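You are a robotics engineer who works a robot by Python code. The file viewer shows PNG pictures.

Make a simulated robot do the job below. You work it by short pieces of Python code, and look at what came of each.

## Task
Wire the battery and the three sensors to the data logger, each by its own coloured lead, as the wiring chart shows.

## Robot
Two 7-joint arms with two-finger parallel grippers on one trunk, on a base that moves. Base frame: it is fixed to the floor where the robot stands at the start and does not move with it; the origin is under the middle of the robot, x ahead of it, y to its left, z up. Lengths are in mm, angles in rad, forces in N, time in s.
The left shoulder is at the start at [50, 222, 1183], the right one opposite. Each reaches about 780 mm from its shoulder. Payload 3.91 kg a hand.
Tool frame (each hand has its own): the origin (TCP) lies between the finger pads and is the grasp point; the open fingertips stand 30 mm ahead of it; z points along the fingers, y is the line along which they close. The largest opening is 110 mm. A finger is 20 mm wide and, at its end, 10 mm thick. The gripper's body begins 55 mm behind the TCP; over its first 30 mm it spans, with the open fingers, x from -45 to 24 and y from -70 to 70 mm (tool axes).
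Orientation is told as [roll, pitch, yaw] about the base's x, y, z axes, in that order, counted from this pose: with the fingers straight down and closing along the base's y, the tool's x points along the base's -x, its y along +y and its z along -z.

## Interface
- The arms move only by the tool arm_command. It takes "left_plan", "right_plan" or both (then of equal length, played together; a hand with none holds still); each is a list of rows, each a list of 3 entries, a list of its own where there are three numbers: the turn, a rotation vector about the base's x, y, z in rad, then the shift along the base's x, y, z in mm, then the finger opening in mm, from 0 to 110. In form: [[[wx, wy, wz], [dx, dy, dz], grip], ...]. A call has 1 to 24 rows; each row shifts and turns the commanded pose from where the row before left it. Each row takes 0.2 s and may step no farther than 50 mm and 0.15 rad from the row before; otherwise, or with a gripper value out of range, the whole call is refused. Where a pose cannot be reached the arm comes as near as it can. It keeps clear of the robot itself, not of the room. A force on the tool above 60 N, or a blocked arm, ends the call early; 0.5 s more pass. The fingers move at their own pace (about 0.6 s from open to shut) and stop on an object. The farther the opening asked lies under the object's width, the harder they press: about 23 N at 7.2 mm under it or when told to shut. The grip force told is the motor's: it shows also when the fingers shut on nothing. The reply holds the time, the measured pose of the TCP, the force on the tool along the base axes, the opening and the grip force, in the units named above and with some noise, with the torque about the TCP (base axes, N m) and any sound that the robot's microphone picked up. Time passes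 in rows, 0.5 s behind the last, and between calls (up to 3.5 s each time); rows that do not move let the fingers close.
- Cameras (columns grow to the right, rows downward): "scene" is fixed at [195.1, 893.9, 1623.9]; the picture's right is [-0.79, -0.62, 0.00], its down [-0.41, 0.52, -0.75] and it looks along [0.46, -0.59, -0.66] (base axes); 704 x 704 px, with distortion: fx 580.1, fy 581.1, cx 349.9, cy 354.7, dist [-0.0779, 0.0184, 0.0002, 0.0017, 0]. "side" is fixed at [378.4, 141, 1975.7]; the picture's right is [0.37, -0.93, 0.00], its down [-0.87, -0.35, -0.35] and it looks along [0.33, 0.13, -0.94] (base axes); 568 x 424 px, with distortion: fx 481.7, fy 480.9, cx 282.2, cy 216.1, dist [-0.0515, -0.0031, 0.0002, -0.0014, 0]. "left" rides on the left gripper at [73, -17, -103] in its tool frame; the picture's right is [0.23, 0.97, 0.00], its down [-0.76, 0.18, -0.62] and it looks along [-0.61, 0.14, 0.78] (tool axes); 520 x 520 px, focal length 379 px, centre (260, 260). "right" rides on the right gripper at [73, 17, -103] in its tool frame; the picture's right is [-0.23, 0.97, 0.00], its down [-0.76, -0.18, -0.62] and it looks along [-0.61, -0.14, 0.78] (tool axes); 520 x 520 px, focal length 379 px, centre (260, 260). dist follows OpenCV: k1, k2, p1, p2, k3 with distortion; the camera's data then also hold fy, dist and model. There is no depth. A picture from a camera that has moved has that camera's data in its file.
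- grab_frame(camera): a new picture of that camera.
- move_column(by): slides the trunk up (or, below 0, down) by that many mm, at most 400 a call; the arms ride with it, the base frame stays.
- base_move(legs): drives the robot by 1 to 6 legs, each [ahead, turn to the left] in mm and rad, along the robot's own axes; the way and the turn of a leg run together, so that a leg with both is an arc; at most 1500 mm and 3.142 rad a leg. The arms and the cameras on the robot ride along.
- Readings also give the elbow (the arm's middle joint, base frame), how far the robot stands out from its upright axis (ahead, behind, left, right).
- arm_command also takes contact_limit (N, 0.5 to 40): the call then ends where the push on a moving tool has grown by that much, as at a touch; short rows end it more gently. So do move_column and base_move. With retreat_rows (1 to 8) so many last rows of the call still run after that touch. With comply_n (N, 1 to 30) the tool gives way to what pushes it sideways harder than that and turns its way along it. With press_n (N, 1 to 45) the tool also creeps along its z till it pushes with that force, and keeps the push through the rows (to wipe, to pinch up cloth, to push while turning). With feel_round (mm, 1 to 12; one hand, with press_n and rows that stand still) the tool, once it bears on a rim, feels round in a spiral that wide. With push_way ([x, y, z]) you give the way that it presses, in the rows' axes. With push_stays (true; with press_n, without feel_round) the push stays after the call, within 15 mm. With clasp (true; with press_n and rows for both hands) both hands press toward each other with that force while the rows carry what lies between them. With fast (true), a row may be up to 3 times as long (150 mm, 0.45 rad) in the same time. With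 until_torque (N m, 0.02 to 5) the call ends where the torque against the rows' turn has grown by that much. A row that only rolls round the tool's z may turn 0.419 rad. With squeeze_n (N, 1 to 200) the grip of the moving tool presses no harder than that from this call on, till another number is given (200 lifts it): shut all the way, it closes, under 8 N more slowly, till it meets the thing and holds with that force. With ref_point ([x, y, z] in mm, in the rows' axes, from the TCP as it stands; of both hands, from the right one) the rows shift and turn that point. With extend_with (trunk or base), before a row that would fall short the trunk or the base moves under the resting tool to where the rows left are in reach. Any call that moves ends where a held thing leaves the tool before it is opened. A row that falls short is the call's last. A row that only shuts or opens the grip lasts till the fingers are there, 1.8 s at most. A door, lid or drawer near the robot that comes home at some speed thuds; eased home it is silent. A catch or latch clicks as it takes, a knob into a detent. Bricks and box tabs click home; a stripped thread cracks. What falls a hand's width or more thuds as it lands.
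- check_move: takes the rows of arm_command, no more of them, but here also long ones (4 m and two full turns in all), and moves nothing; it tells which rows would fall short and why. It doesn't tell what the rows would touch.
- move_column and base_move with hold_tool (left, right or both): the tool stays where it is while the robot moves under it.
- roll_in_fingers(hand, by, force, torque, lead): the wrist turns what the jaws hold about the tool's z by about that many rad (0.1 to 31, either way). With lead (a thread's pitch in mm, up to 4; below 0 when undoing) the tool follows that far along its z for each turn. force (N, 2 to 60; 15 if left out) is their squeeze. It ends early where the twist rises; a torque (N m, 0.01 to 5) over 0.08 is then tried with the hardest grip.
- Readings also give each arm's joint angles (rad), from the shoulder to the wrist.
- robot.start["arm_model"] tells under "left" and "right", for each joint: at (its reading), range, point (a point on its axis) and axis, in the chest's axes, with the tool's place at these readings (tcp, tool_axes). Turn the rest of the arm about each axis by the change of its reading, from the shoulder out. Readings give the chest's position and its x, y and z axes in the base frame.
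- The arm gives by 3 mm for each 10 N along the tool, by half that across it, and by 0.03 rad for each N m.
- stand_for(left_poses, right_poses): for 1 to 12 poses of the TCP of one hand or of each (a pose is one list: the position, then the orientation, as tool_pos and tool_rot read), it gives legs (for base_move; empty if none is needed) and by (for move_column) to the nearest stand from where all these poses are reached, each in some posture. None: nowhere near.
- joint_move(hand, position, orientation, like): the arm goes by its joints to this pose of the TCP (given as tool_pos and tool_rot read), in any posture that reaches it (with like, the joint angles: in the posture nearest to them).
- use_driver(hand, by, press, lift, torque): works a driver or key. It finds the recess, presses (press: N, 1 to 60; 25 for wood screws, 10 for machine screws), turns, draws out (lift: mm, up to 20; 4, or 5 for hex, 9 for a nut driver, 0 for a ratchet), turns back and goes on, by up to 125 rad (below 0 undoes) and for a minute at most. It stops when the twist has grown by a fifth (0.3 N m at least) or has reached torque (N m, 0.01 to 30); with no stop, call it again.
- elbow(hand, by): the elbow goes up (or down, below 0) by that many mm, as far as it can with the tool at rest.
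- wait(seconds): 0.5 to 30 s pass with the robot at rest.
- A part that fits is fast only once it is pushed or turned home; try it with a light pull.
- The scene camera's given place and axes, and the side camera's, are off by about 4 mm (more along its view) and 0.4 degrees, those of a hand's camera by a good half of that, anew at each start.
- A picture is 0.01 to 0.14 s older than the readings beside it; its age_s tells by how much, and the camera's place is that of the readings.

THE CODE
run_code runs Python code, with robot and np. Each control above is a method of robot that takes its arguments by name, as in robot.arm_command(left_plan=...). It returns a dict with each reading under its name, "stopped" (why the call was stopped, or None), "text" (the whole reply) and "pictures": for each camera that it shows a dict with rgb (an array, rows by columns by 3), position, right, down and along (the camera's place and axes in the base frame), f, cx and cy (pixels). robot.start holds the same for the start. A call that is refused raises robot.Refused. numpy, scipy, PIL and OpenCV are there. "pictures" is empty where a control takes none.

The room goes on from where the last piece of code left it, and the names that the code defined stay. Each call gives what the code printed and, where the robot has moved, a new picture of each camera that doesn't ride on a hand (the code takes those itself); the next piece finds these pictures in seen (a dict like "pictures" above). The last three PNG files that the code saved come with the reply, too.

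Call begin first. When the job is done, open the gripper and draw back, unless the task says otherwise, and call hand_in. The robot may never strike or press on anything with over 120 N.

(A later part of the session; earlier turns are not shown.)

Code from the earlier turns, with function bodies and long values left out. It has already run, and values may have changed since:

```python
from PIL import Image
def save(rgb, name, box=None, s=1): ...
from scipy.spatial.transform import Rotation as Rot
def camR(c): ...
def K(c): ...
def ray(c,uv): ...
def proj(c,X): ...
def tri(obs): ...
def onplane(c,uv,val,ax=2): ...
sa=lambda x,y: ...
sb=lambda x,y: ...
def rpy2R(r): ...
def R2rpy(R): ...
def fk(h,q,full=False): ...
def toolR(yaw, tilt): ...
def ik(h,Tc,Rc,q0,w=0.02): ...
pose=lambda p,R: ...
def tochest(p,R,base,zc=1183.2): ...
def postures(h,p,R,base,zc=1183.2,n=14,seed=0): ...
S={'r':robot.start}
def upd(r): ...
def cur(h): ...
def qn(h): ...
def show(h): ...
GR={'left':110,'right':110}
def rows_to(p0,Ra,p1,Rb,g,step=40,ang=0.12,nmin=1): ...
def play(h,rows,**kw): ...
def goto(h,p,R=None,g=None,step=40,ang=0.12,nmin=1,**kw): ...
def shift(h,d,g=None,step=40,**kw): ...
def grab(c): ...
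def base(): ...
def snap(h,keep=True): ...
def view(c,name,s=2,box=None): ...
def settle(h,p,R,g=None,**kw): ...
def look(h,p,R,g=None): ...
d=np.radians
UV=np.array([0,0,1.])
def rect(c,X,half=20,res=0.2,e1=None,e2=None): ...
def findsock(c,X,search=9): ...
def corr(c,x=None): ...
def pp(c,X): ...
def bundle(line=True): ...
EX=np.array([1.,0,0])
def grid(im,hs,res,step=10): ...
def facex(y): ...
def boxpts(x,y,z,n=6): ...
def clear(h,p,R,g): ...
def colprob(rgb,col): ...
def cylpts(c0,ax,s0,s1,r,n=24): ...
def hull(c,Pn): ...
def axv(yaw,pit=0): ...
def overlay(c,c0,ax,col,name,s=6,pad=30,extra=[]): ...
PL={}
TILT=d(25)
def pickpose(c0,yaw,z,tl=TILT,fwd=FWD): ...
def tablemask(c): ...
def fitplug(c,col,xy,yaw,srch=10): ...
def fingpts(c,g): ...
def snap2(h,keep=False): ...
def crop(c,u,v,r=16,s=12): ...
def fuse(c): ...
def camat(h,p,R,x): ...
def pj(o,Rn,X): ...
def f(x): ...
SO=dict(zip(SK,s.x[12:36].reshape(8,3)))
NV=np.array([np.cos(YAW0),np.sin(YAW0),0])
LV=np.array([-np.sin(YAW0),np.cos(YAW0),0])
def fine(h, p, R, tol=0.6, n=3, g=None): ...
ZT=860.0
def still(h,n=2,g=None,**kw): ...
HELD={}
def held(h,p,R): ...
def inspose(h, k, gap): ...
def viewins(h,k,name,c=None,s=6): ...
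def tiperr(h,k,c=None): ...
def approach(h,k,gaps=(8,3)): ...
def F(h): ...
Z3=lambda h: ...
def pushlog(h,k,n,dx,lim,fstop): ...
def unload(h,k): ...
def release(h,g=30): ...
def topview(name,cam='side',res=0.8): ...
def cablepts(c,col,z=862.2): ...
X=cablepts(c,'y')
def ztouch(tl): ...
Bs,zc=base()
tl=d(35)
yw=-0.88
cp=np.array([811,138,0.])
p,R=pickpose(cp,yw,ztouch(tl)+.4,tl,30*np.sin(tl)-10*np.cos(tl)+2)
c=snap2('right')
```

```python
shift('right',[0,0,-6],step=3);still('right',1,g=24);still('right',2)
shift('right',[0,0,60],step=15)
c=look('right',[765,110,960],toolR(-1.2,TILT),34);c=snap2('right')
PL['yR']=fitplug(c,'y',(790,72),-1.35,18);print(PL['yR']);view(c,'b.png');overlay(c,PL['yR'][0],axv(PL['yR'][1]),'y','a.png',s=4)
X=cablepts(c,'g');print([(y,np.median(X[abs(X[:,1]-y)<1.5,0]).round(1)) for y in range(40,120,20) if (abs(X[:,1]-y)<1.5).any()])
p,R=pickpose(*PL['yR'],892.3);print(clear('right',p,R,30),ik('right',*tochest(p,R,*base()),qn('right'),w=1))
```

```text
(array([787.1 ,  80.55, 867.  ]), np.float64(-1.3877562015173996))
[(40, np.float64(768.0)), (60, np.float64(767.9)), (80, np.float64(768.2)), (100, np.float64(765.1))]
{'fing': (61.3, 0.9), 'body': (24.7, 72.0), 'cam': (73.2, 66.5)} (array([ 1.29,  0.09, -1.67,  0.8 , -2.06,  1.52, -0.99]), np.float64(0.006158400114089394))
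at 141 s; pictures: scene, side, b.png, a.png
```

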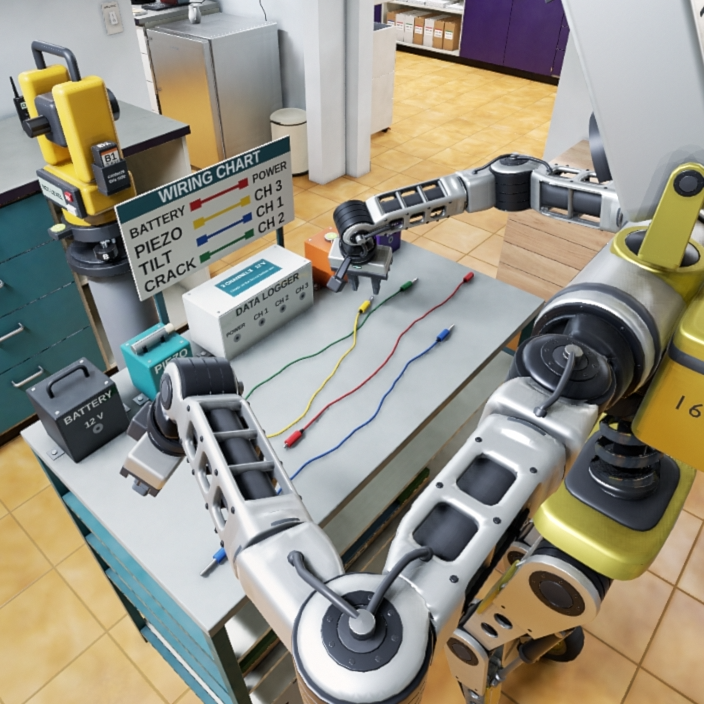

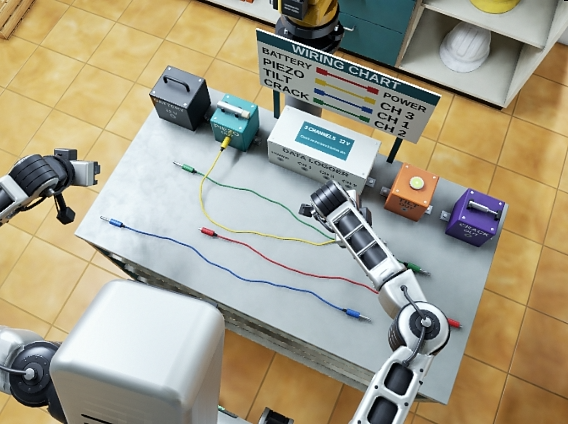

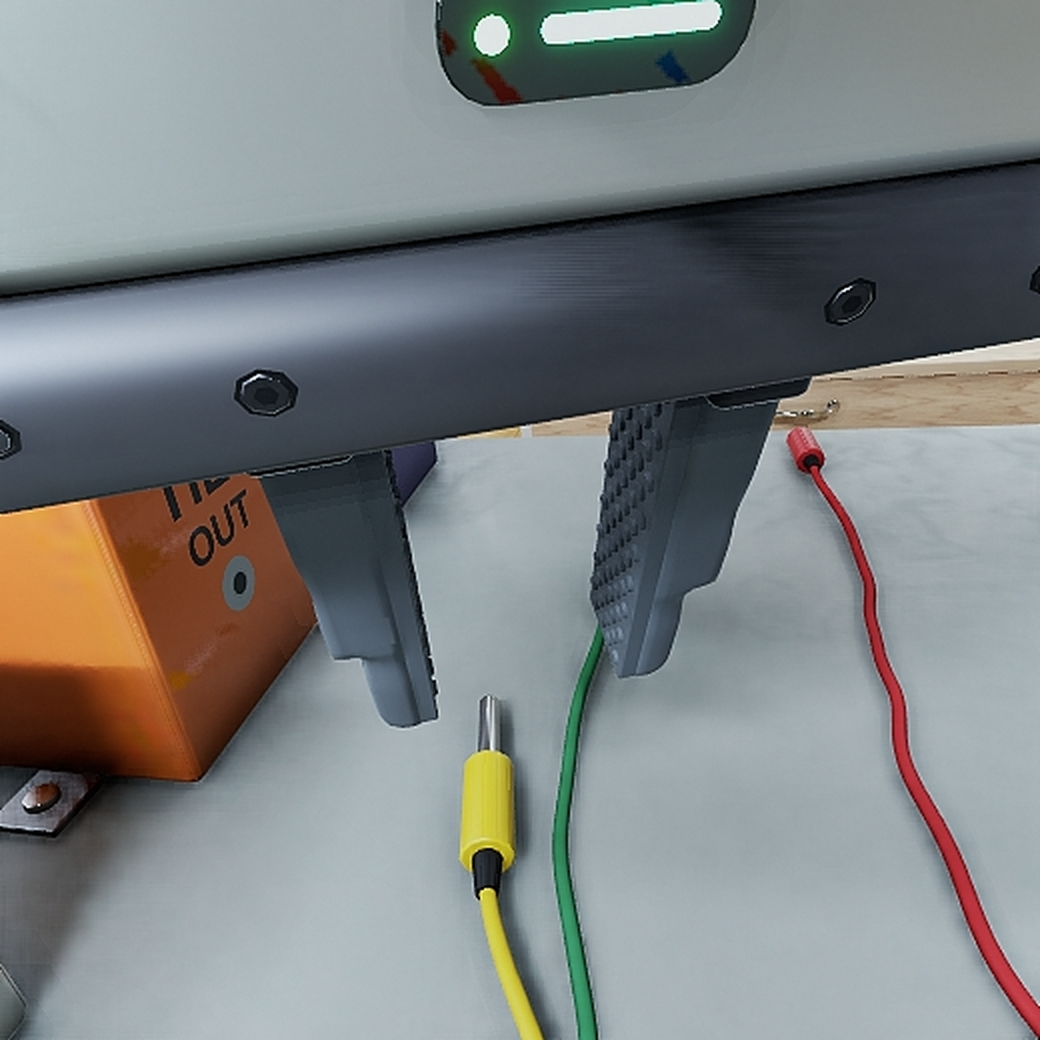

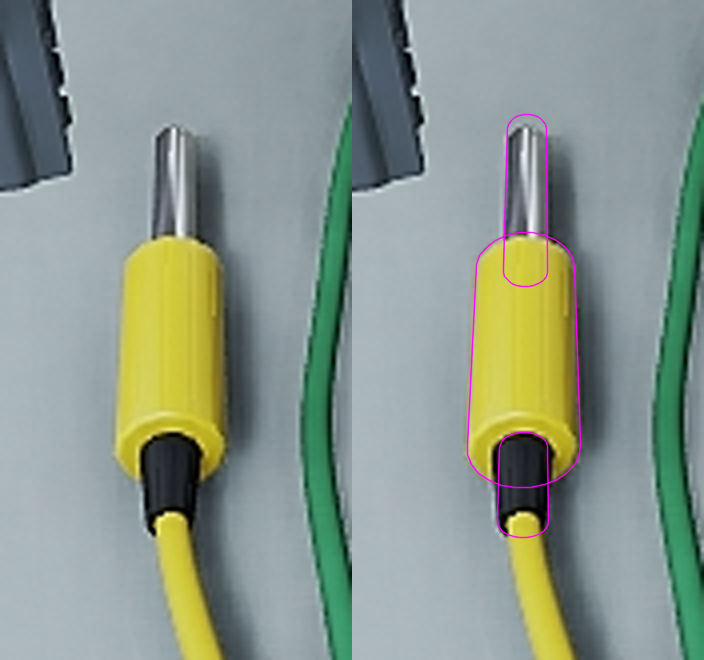

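```python
ZG=892.3
c0,yw=PL['yR'];p,R=pickpose(c0,yw,ZG);ax=axv(yw);p2=p+ax*52;print(clear('right',p2,R,40))
goto('right',p2+[0,0,30],R,22,step=20);goto('right',p2+[0,0,8],R,step=10,contact_limit=5);c=fine('right',p2+[0,0,8],R,tol=1.2,n=2)
r=shift('right',[0,0,-12],step=1.0,contact_limit=3);c=snap2('right');print(c['tp']);view(c,'a.png',1.4)
if c['tp'][2]<892.8:
    shift('right',[0,0,0.8]);still('right',2,g=42)
    shift('right',-ax*52,step=4,contact_limit=5);still('right',2);show('right')
    c=snap2('right');PL['yR']=fitplug(c,'y',c0,yw,6);print(PL['yR'],c['tp']);view(c,'b.png',1.4)
```

```text
{'fing': (42.7, 0.9), 'body': (8.9, 72.0), 'cam': (61.9, 66.5)}
STOPPED: stopped in row 12 (right hand): the force on the tool changed by as much as was asked; the commanded pose now lies on the row's line, as far along as the tool got
[796.14  40.57 891.3 ]
right t 151.3 pos [787.0, 92.0, 892.3] rot [0.003, -0.433, -1.383] F [0.7, -0.1, 1.2] M [-0.02, -0.02, 0.04] open 41.9 gf 0.1 
   q [1.297, 0.089, -1.681, 0.787, -2.054, 1.508, -1.002] el [547.6, 12.1, 1148.7]
(array([786.78,  79.64, 867.  ]), np.float64(-1.385332244054171)) [787.76  92.91 892.21]
at 151 s; pictures: scene, side, a.png, b.png
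```

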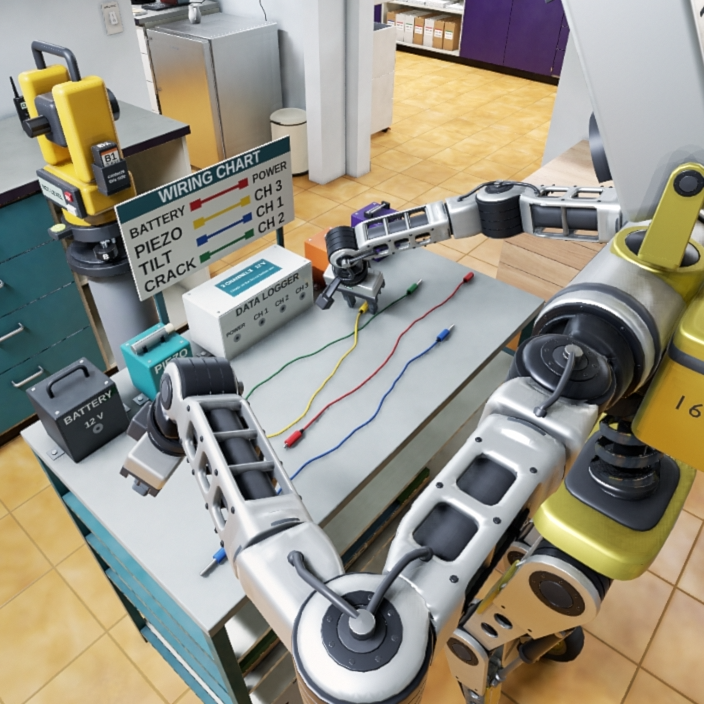

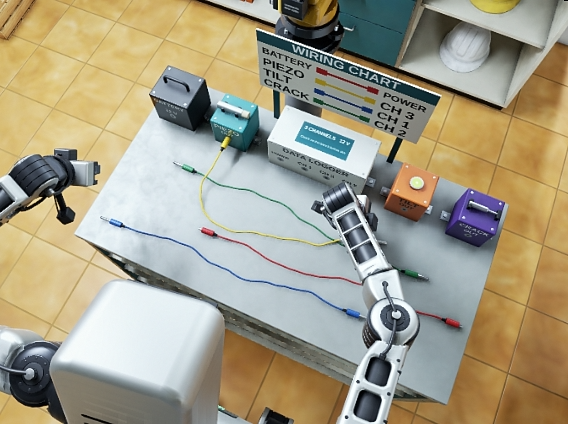

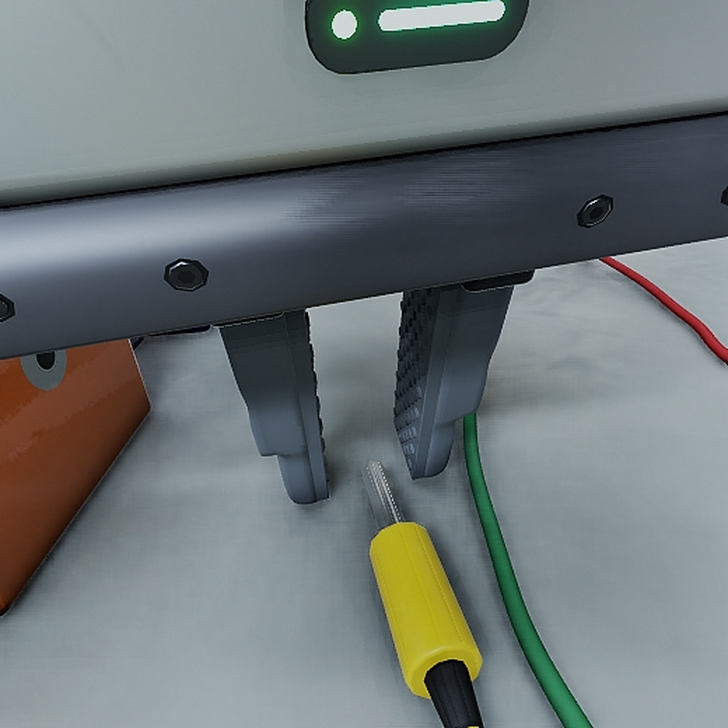

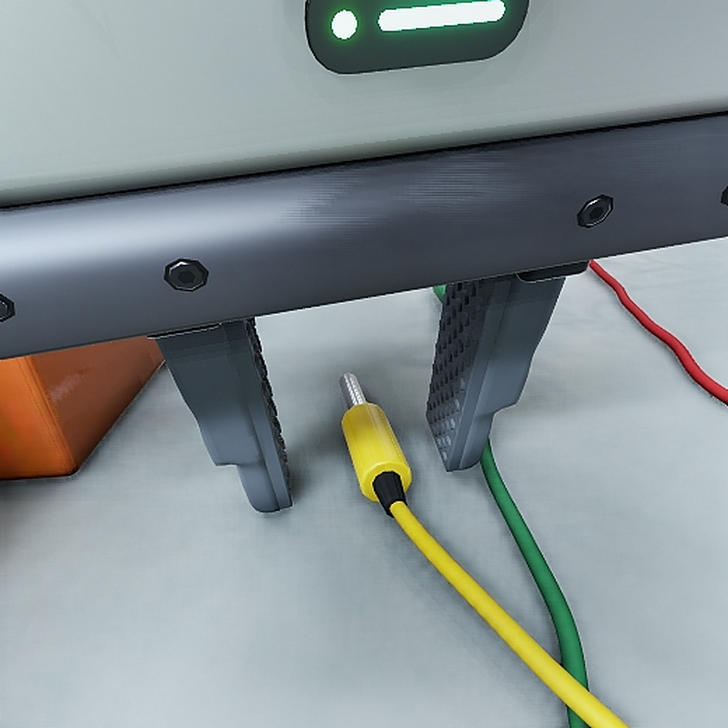

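```python
def grip(h,col,c0,yw):
    c=snap2(h);c0,yw=fitplug(c,col,c0,yw,4)
    e=c['tR'].T@(c0-c['tp']);print('before grip: plug in tool',e,'yaw diff',round(yw-R2rpy(c['tR'])[2],3),'z',c['tp'][2])
    still(h,2,g=20);still(h,1,g=0);still(h,3)
    c1=snap2(h);Rm=Rot.from_matrix([c['tR'],c1['tR']]).mean().as_matrix();pm=(c['tp']+c1['tp'])/2
    ct=Rm.T@(c0-pm);at=Rm.T@axv(R2rpy(Rm)[2]);ct[1]=0;at[1]=0;at/=np.linalg.norm(at)
    HELD[h]=dict(c=ct,a=at,col=col);print(HELD[h],S['r'][h+'_opening'])
    shift(h,[0,0,38],step=10);still(h,1)
    c2=snap2(h);return overlay(c2,*held(h,c2['tp'],c2['tR']),col,None,s=5)
def carry(h,k,via=None):
    p,R=inspose(h,k,15)
    goto(h,p-NV*25+[0,0,6],R,step=12,ang=0.07)
    if S['r']['stopped']:return
    goto(h,p,R,step=8);still(h,1);show(h)
shift('right',-EX*2.5);still('right',1)
o=grip('right','y',*PL['yR']);Image.fromarray(o).save('a.png')
print(clear('right',*inspose('right','ch3',-30),13),ik('right',*tochest(*inspose('right','ch3',-38),*base()),qn('right'),w=1))
carry('right','ch3');c=viewins('right','ch3','b.png',s=5)
```

```text
before grip: plug in tool [-1.12 -0.1  27.91] yaw diff -0.003 z 891.8521738496312
{'c': array([-1.1,  0. , 27.9]), 'a': array([-0.91,  0.  ,  0.42]), 'col': 'y'} 12.7
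{'fing': (6.0, 38.2), 'body': (23.6, 109.4), 'cam': (110.5, 104.0)} (array([ 1.36,  0.08, -1.66,  0.79, -1.98,  1.04, -2.29]), np.float64(0.016845906868222706))
right t 161.8 pos [807.3, 172.6, 931.1] rot [0.005, -0.436, -0.048] F [-0.1, 1.0, -0.2] M [0.0, 0.03, 0.03] open 12.7 gf 23.5 
   q [1.408, 0.244, -1.756, 1.196, -2.044, 1.086, -2.009] el [545.6, -35.4, 1180.4]
tip rel socket: depth -15.2 left -1.4 up 1.4 | axis yaw -0.002 pitch 0.002
at 162 s; pictures: scene, side, a.png, b.png
```

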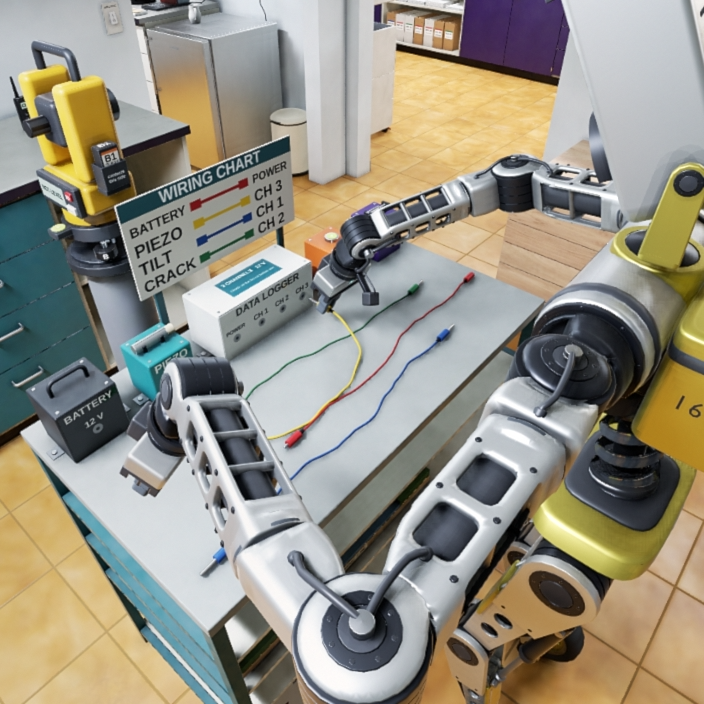

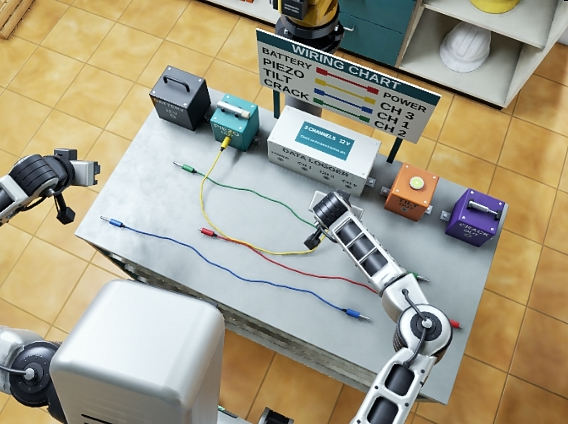

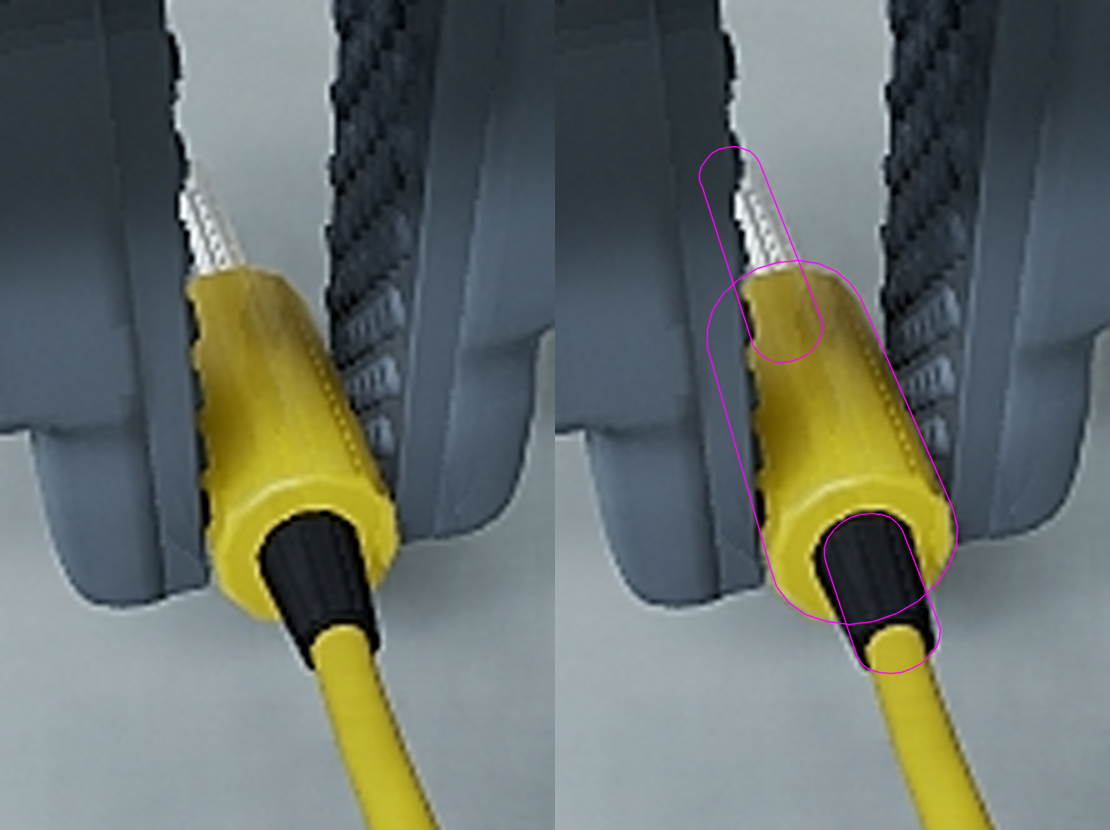

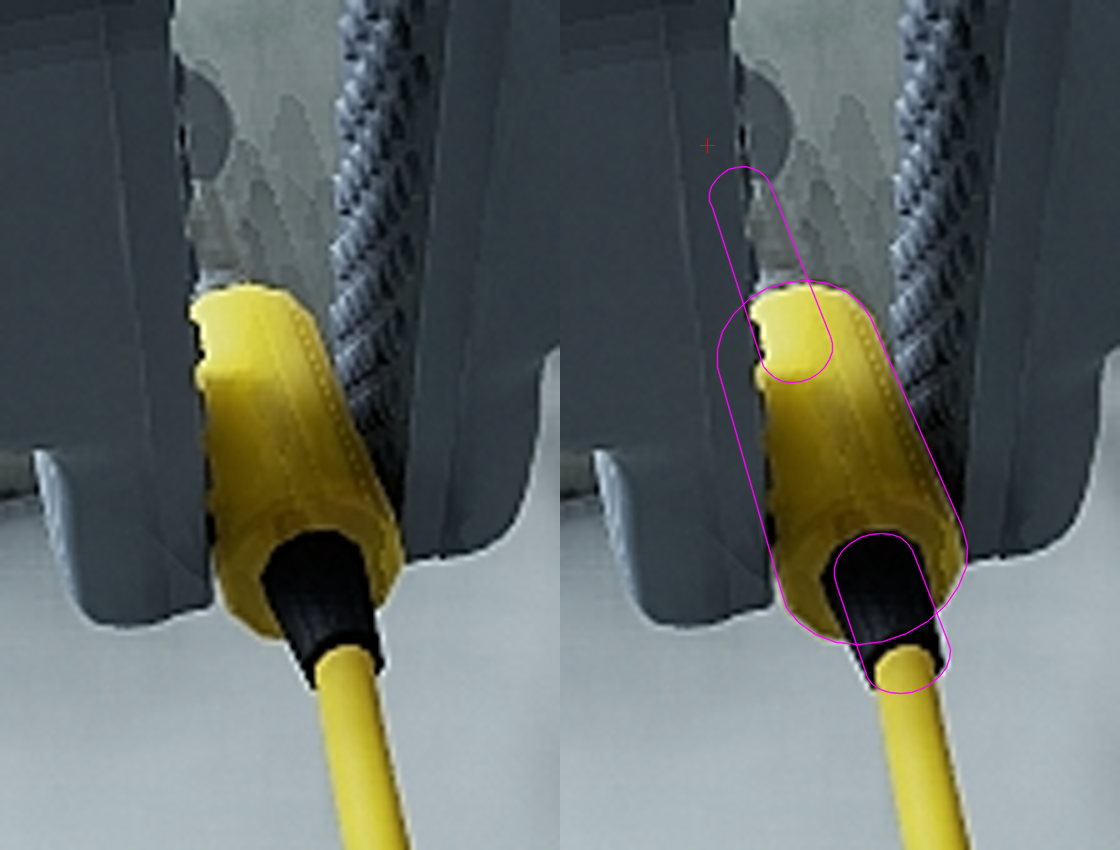

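```python
def approach(h,k,gaps=(10,6,3)):
    for gp in gaps:
        e=tiperr(h,k);dv=NV*(-gp-e[0])-LV*e[1]*.6-UV*e[2]*.6
        r=play(h,[[[0,0,0],(dv/3).tolist(),GR[h]]]*3+[Z3(h)])
        print('gap',gp,tiperr(h,k))
def enter(h,k,depth):
    e=tiperr(h,k);r=shift(h,NV*(depth-e[0]),step=1.0,contact_limit=5)
    e=tiperr(h,k);print('entered',e,F(h));return e[0]>depth-3.5 
def push(h,k,until=None,fmax=17,n=12,dx=2.5):
    snapd=False
    for i in range(n):
        f=F(h);side=(LV*f[1]+UV*f[2])*0.12 if i else 0*UV
        r=play(h,[[[0,0,0],((NV*dx+side)/2).tolist(),GR[h]]]*2+[Z3(h)]*2,contact_limit=12)
        e=tiperr(h,k);print(e,'F',F(h),r[h+'_opening'])
        snapd|='snap' in r['text'] or 'click' in r['text']
        if until is not None and e[0]>until:break
        if r['stopped'] or -F(h)[0]>fmax or (snapd and -F(h)[0]>13):break
    return snapd
approach('right','ch3')
if enter('right','ch3',9): push('right','ch3',until=21,fmax=11)
viewins('right','ch3','a.png',s=5);
```

```text
gap 10 [-9.25 -0.96 -0.81]
gap 6 [-6.27 -0.33  0.94]
gap 3 [-3.36  0.88  0.97]
entered [ 8.46  0.13 -0.16] [-0.15 -1.11 -0.5 ]
[11.5   0.33  0.59] F [-1.05 -1.15  0.2 ] 12.7
[12.21  0.52  0.09] F [-2.49 -2.61  0.6 ] 12.7
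[13.23  0.3  -0.16] F [-2.87 -0.83  1.1 ] 12.7
[17.35  0.37  0.01] F [-2.01  0.21 -0.1 ] 12.7
[18.01 -0.11  0.36] F [-3.56 -3.26 -0.3 ] 12.7
[20.02  0.22 -0.63] F [-8.33 -1.87  0.9 ] 12.7
[19.62 -0.24  0.63] F [-10.54  -1.67  -0.9 ] 12.7
[24.98  0.29 -0.1 ] F [-8.68 -0.69 -1.3 ] 12.7
tip rel socket: depth 25.0 left 0.3 up -0.1 | axis yaw 0.005 pitch -0.013
at 175 s; pictures: scene, side, a.png
```

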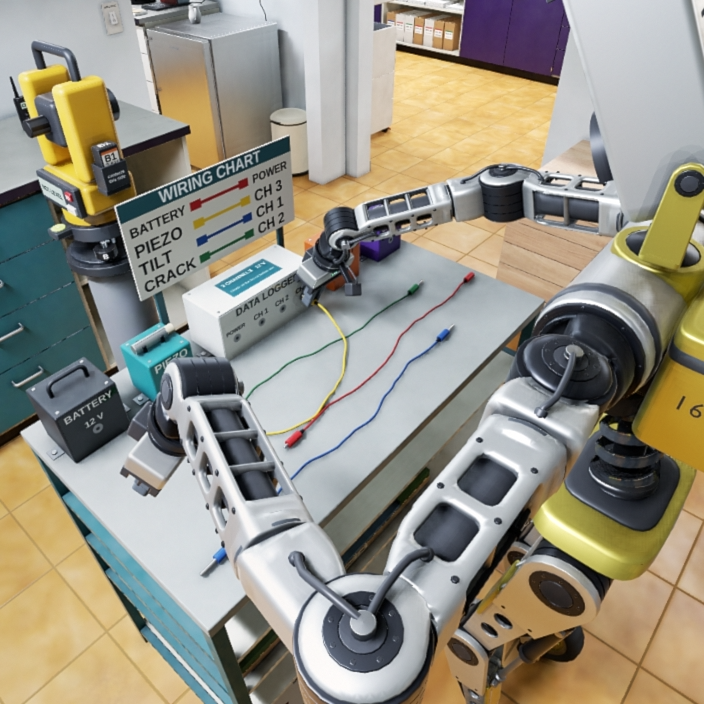

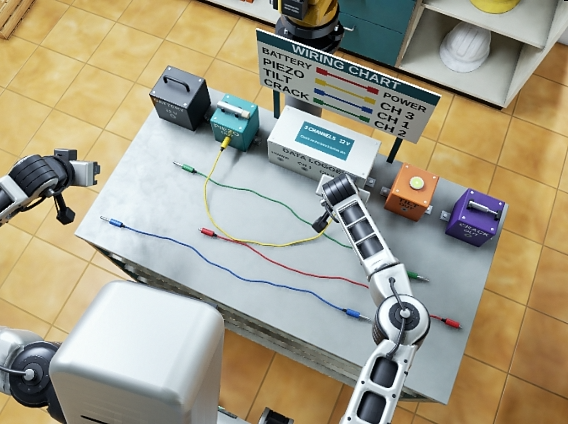

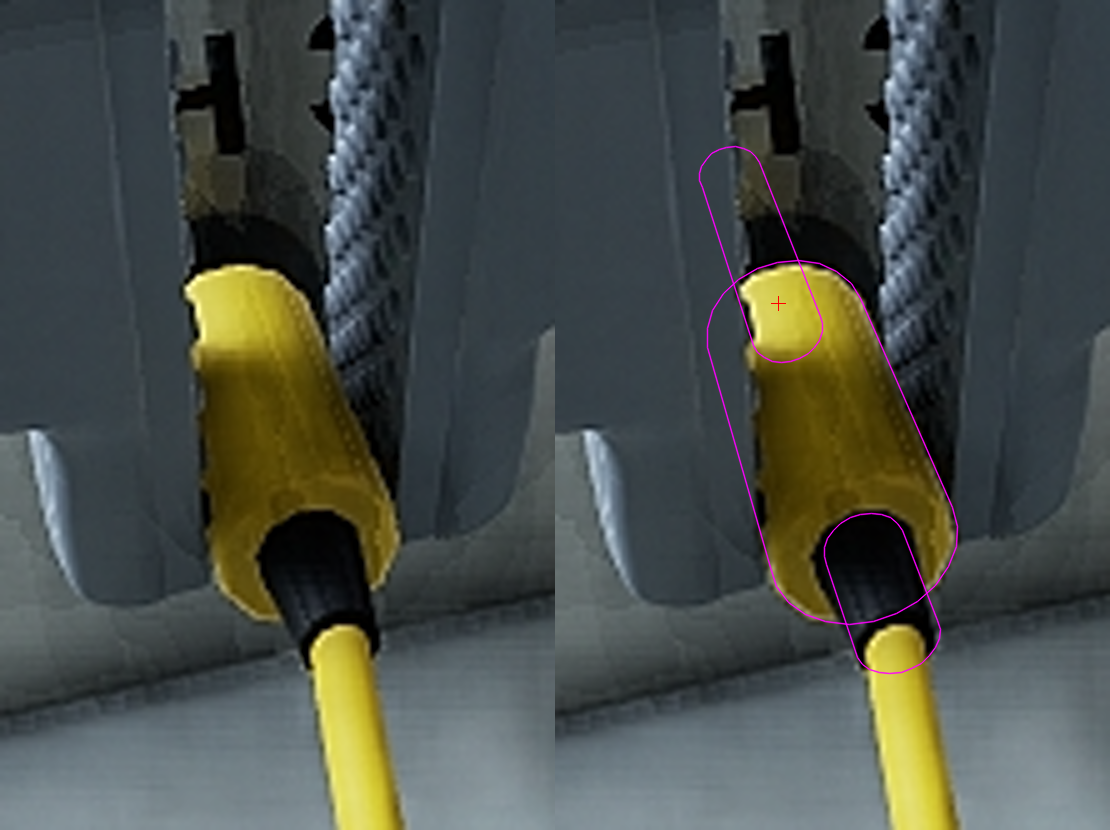

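```python
unload('right','ch3');release('right');c=snap2('right');o1=overlay(c,SO['ch3']-NV*20,NV,'y',None,s=4)
def hover(h,col,xy,yw,srch=15,g=36,z=935):
    p,R=pickpose(np.array([xy[0],xy[1],0.]),yw,z)
    p0,_=cur(h)
    if p0[2]<975: shift(h,[0,0,985-p0[2]],step=20)
    goto(h,[p[0],p[1],985],R,g,step=35);goto(h,p,R,step=20);still(h,1)
    c=snap2(h);c0,yw=fitplug(c,col,xy,yw,srch);p,R=pickpose(c0,yw,ZG)
    print('plug',c0,round(yw,3),clear(h,p,R,g),'ik',ik(h,*tochest(p,R,*base()),qn(h),w=1))
    return c0,yw,c
c0,yw,c=hover('right','g',(745,-42),-1.7);PL['gR']=(c0,yw)
Image.fromarray(o1).save('a.png');overlay(c,c0,axv(yw),'g','b.png',s=4,pad=50);
```

```text
unload [25.77  0.18 -0.16] [-3.45 -1.25 -0.2 ]
plug [740.15 -40.27 867.  ] -1.502 {'fing': (98.4, 0.9), 'body': (63.6, 72.0), 'cam': (103.3, 66.5)} ik (array([ 1.34,  0.51, -1.75,  1.22, -2.02,  1.5 , -0.86]), np.float64(0.0011654754879339205))
at 184 s; pictures: scene, side, a.png, b.png
```

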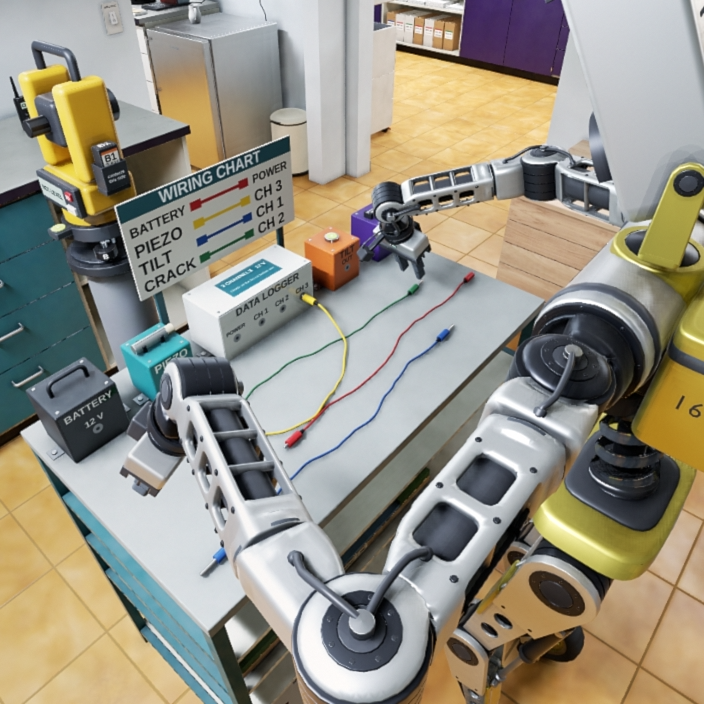

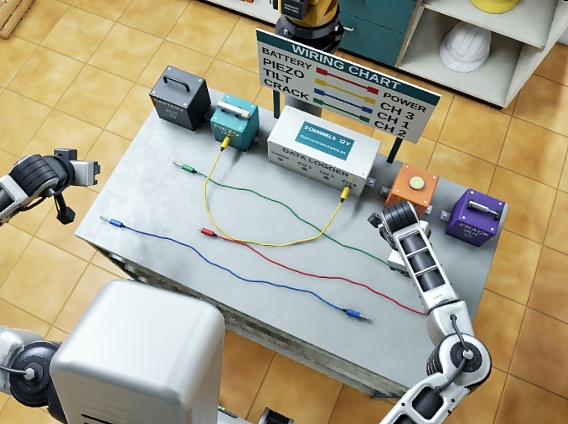

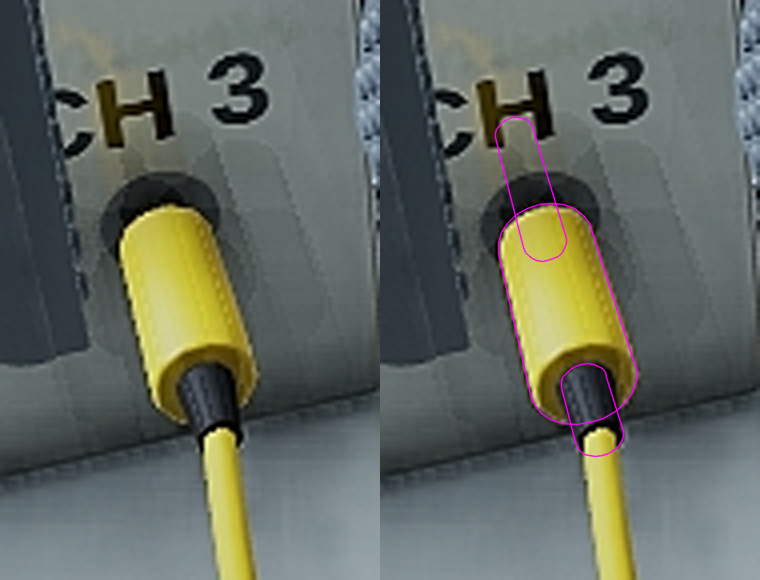

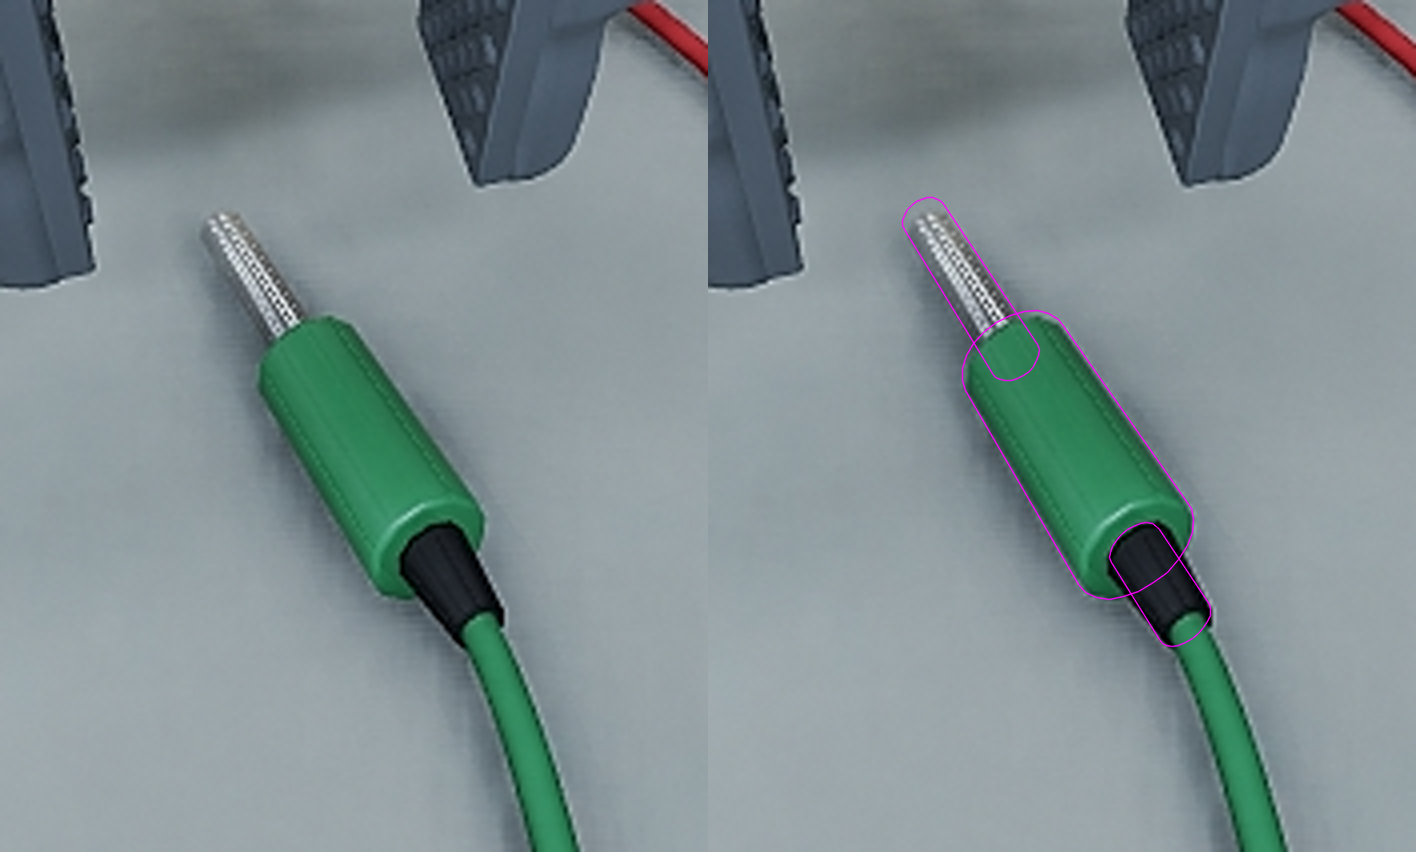

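```python
def descend(h,c0,yw):
    p,R=pickpose(c0,yw,ZG)
    goto(h,p+[0,0,18],R,step=12,ang=0.08);goto(h,p+[0,0,7],R,step=6,contact_limit=5);c=fine(h,p+[0,0,7],R,tol=1.2,n=2)
    r=shift(h,[0,0,-11],step=1.0,contact_limit=3);c=snap2(h);print('touch z',c['tp'][2])
    if c['tp'][2]>893.2: print('HIGH touch');return False
    shift(h,[0,0,0.9]);still(h,1);return True
if descend('right',*PL['gR']):
    o=grip('right','g',*PL['gR']);Image.fromarray(o).save('a.png')
    p,R=cur('right');goto('right',[760,-195,915],R,step=10,contact_limit=6);show('right')
topview('b.png');
```

```text
STOPPED: stopped in row 10 (right hand): the force on the tool changed by as much as was asked; the commanded pose now lies on the row's line, as far along as the tool got
touch z 891.5252467658597
before grip: plug in tool [-0.41 -0.97 27.25] yaw diff 0.01 z 891.5562616933323
{'c': array([ 0.19,  0.  , 27.56]), 'a': array([-0.91,  0.  ,  0.42]), 'col': 'g'} 12.4
right t 201.2 pos [756.7, -195.0, 914.3] rot [0.0, -0.433, -1.506] F [0.9, -0.6, -0.2] M [-0.01, 0.02, 0.01] open 13.2 gf 22.4 
   q [1.363, 0.726, -1.724, 1.002, -1.983, 1.346, -1.271] el [481.9, -162.6, 1180.1]
at 201 s; pictures: scene, side, a.png, b.png
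```

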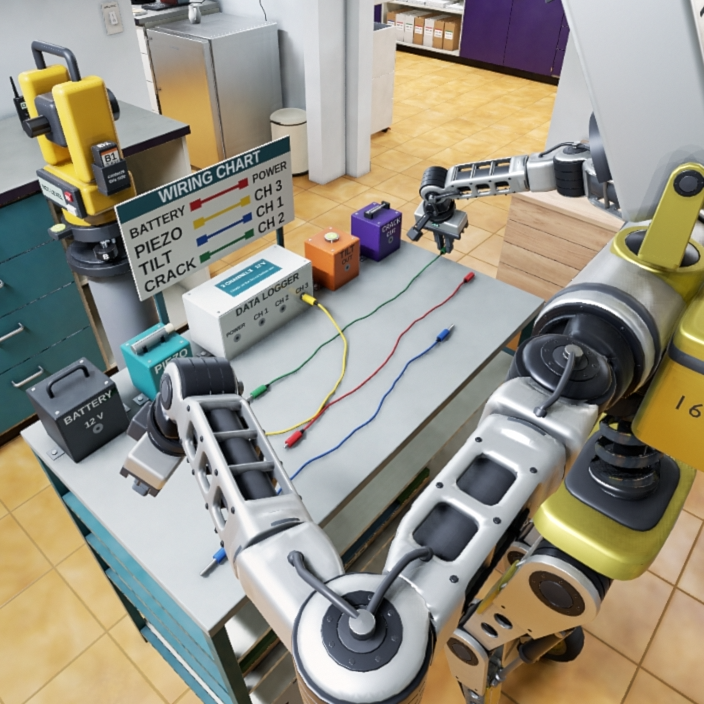

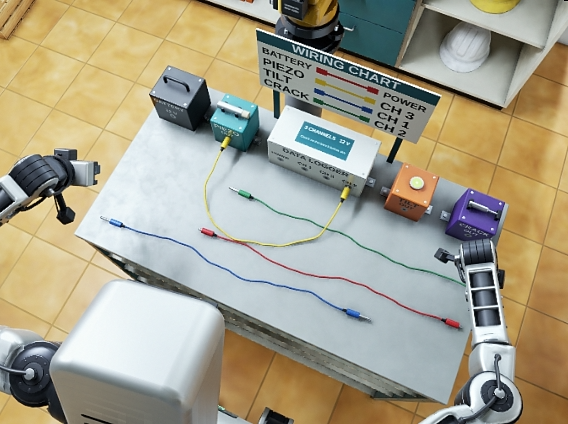

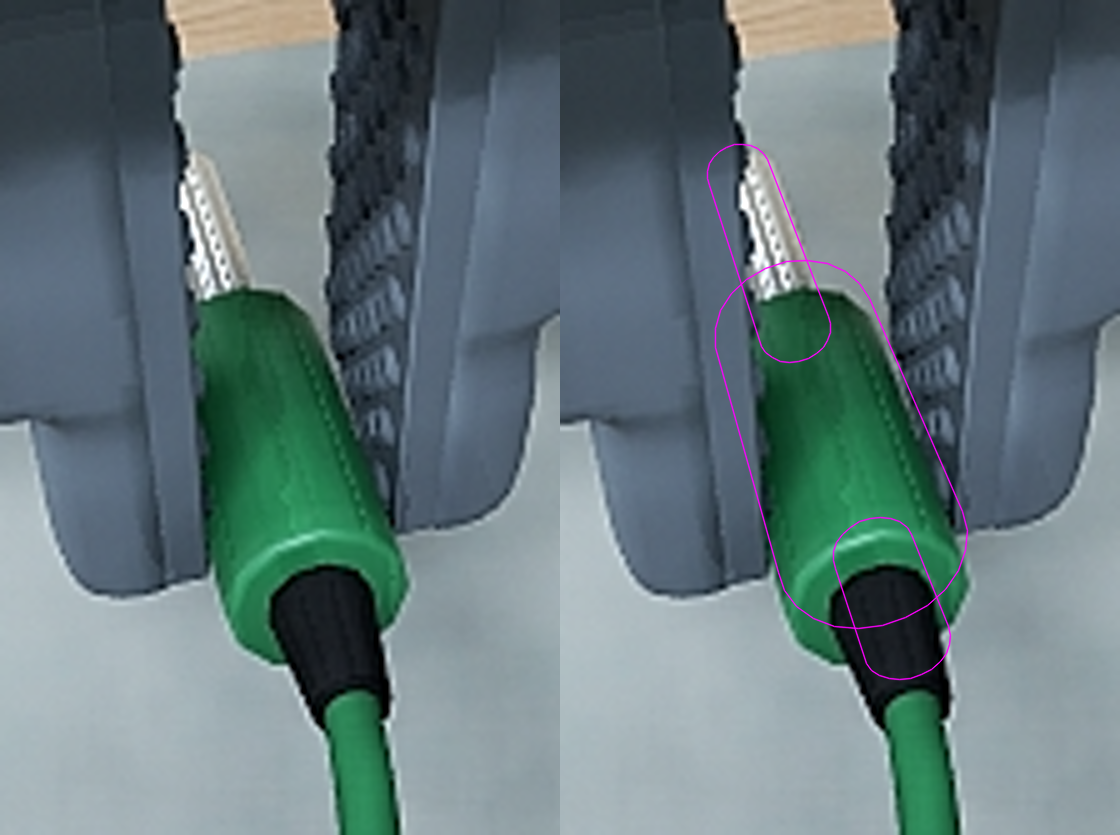

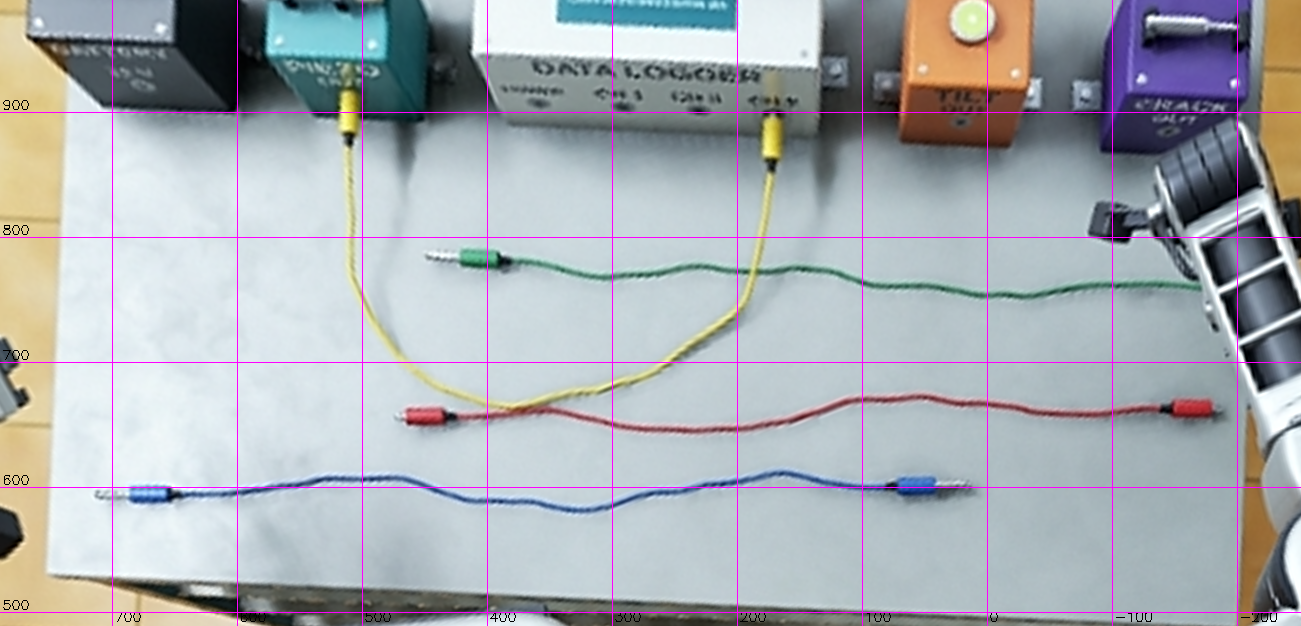

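```python
c=snap2('right');o1=overlay(c,*held('right',c['tp'],c['tR']),'g',None,s=5)
R=toolR(-1.3,TILT)
goto('right',[765,-140,905],R,step=10,ang=0.05);still('right',1)
r=shift('right',[0,0,-16],step=1.0,contact_limit=3);c=snap2('right');print(c['tp']);o2=overlay(c,*held('right',c['tp'],c['tR']),'g',None,s=5)
Image.fromarray(o1).save('a.png');Image.fromarray(o2).save('b.png')
```

```text
STOPPED: stopped in row 12 (right hand): the force on the tool changed by as much as was asked; the commanded pose now lies on the row's line, as far along as the tool got
[ 766.84 -140.73  896.21]
at 206 s; pictures: scene, side, a.png, b.png
```

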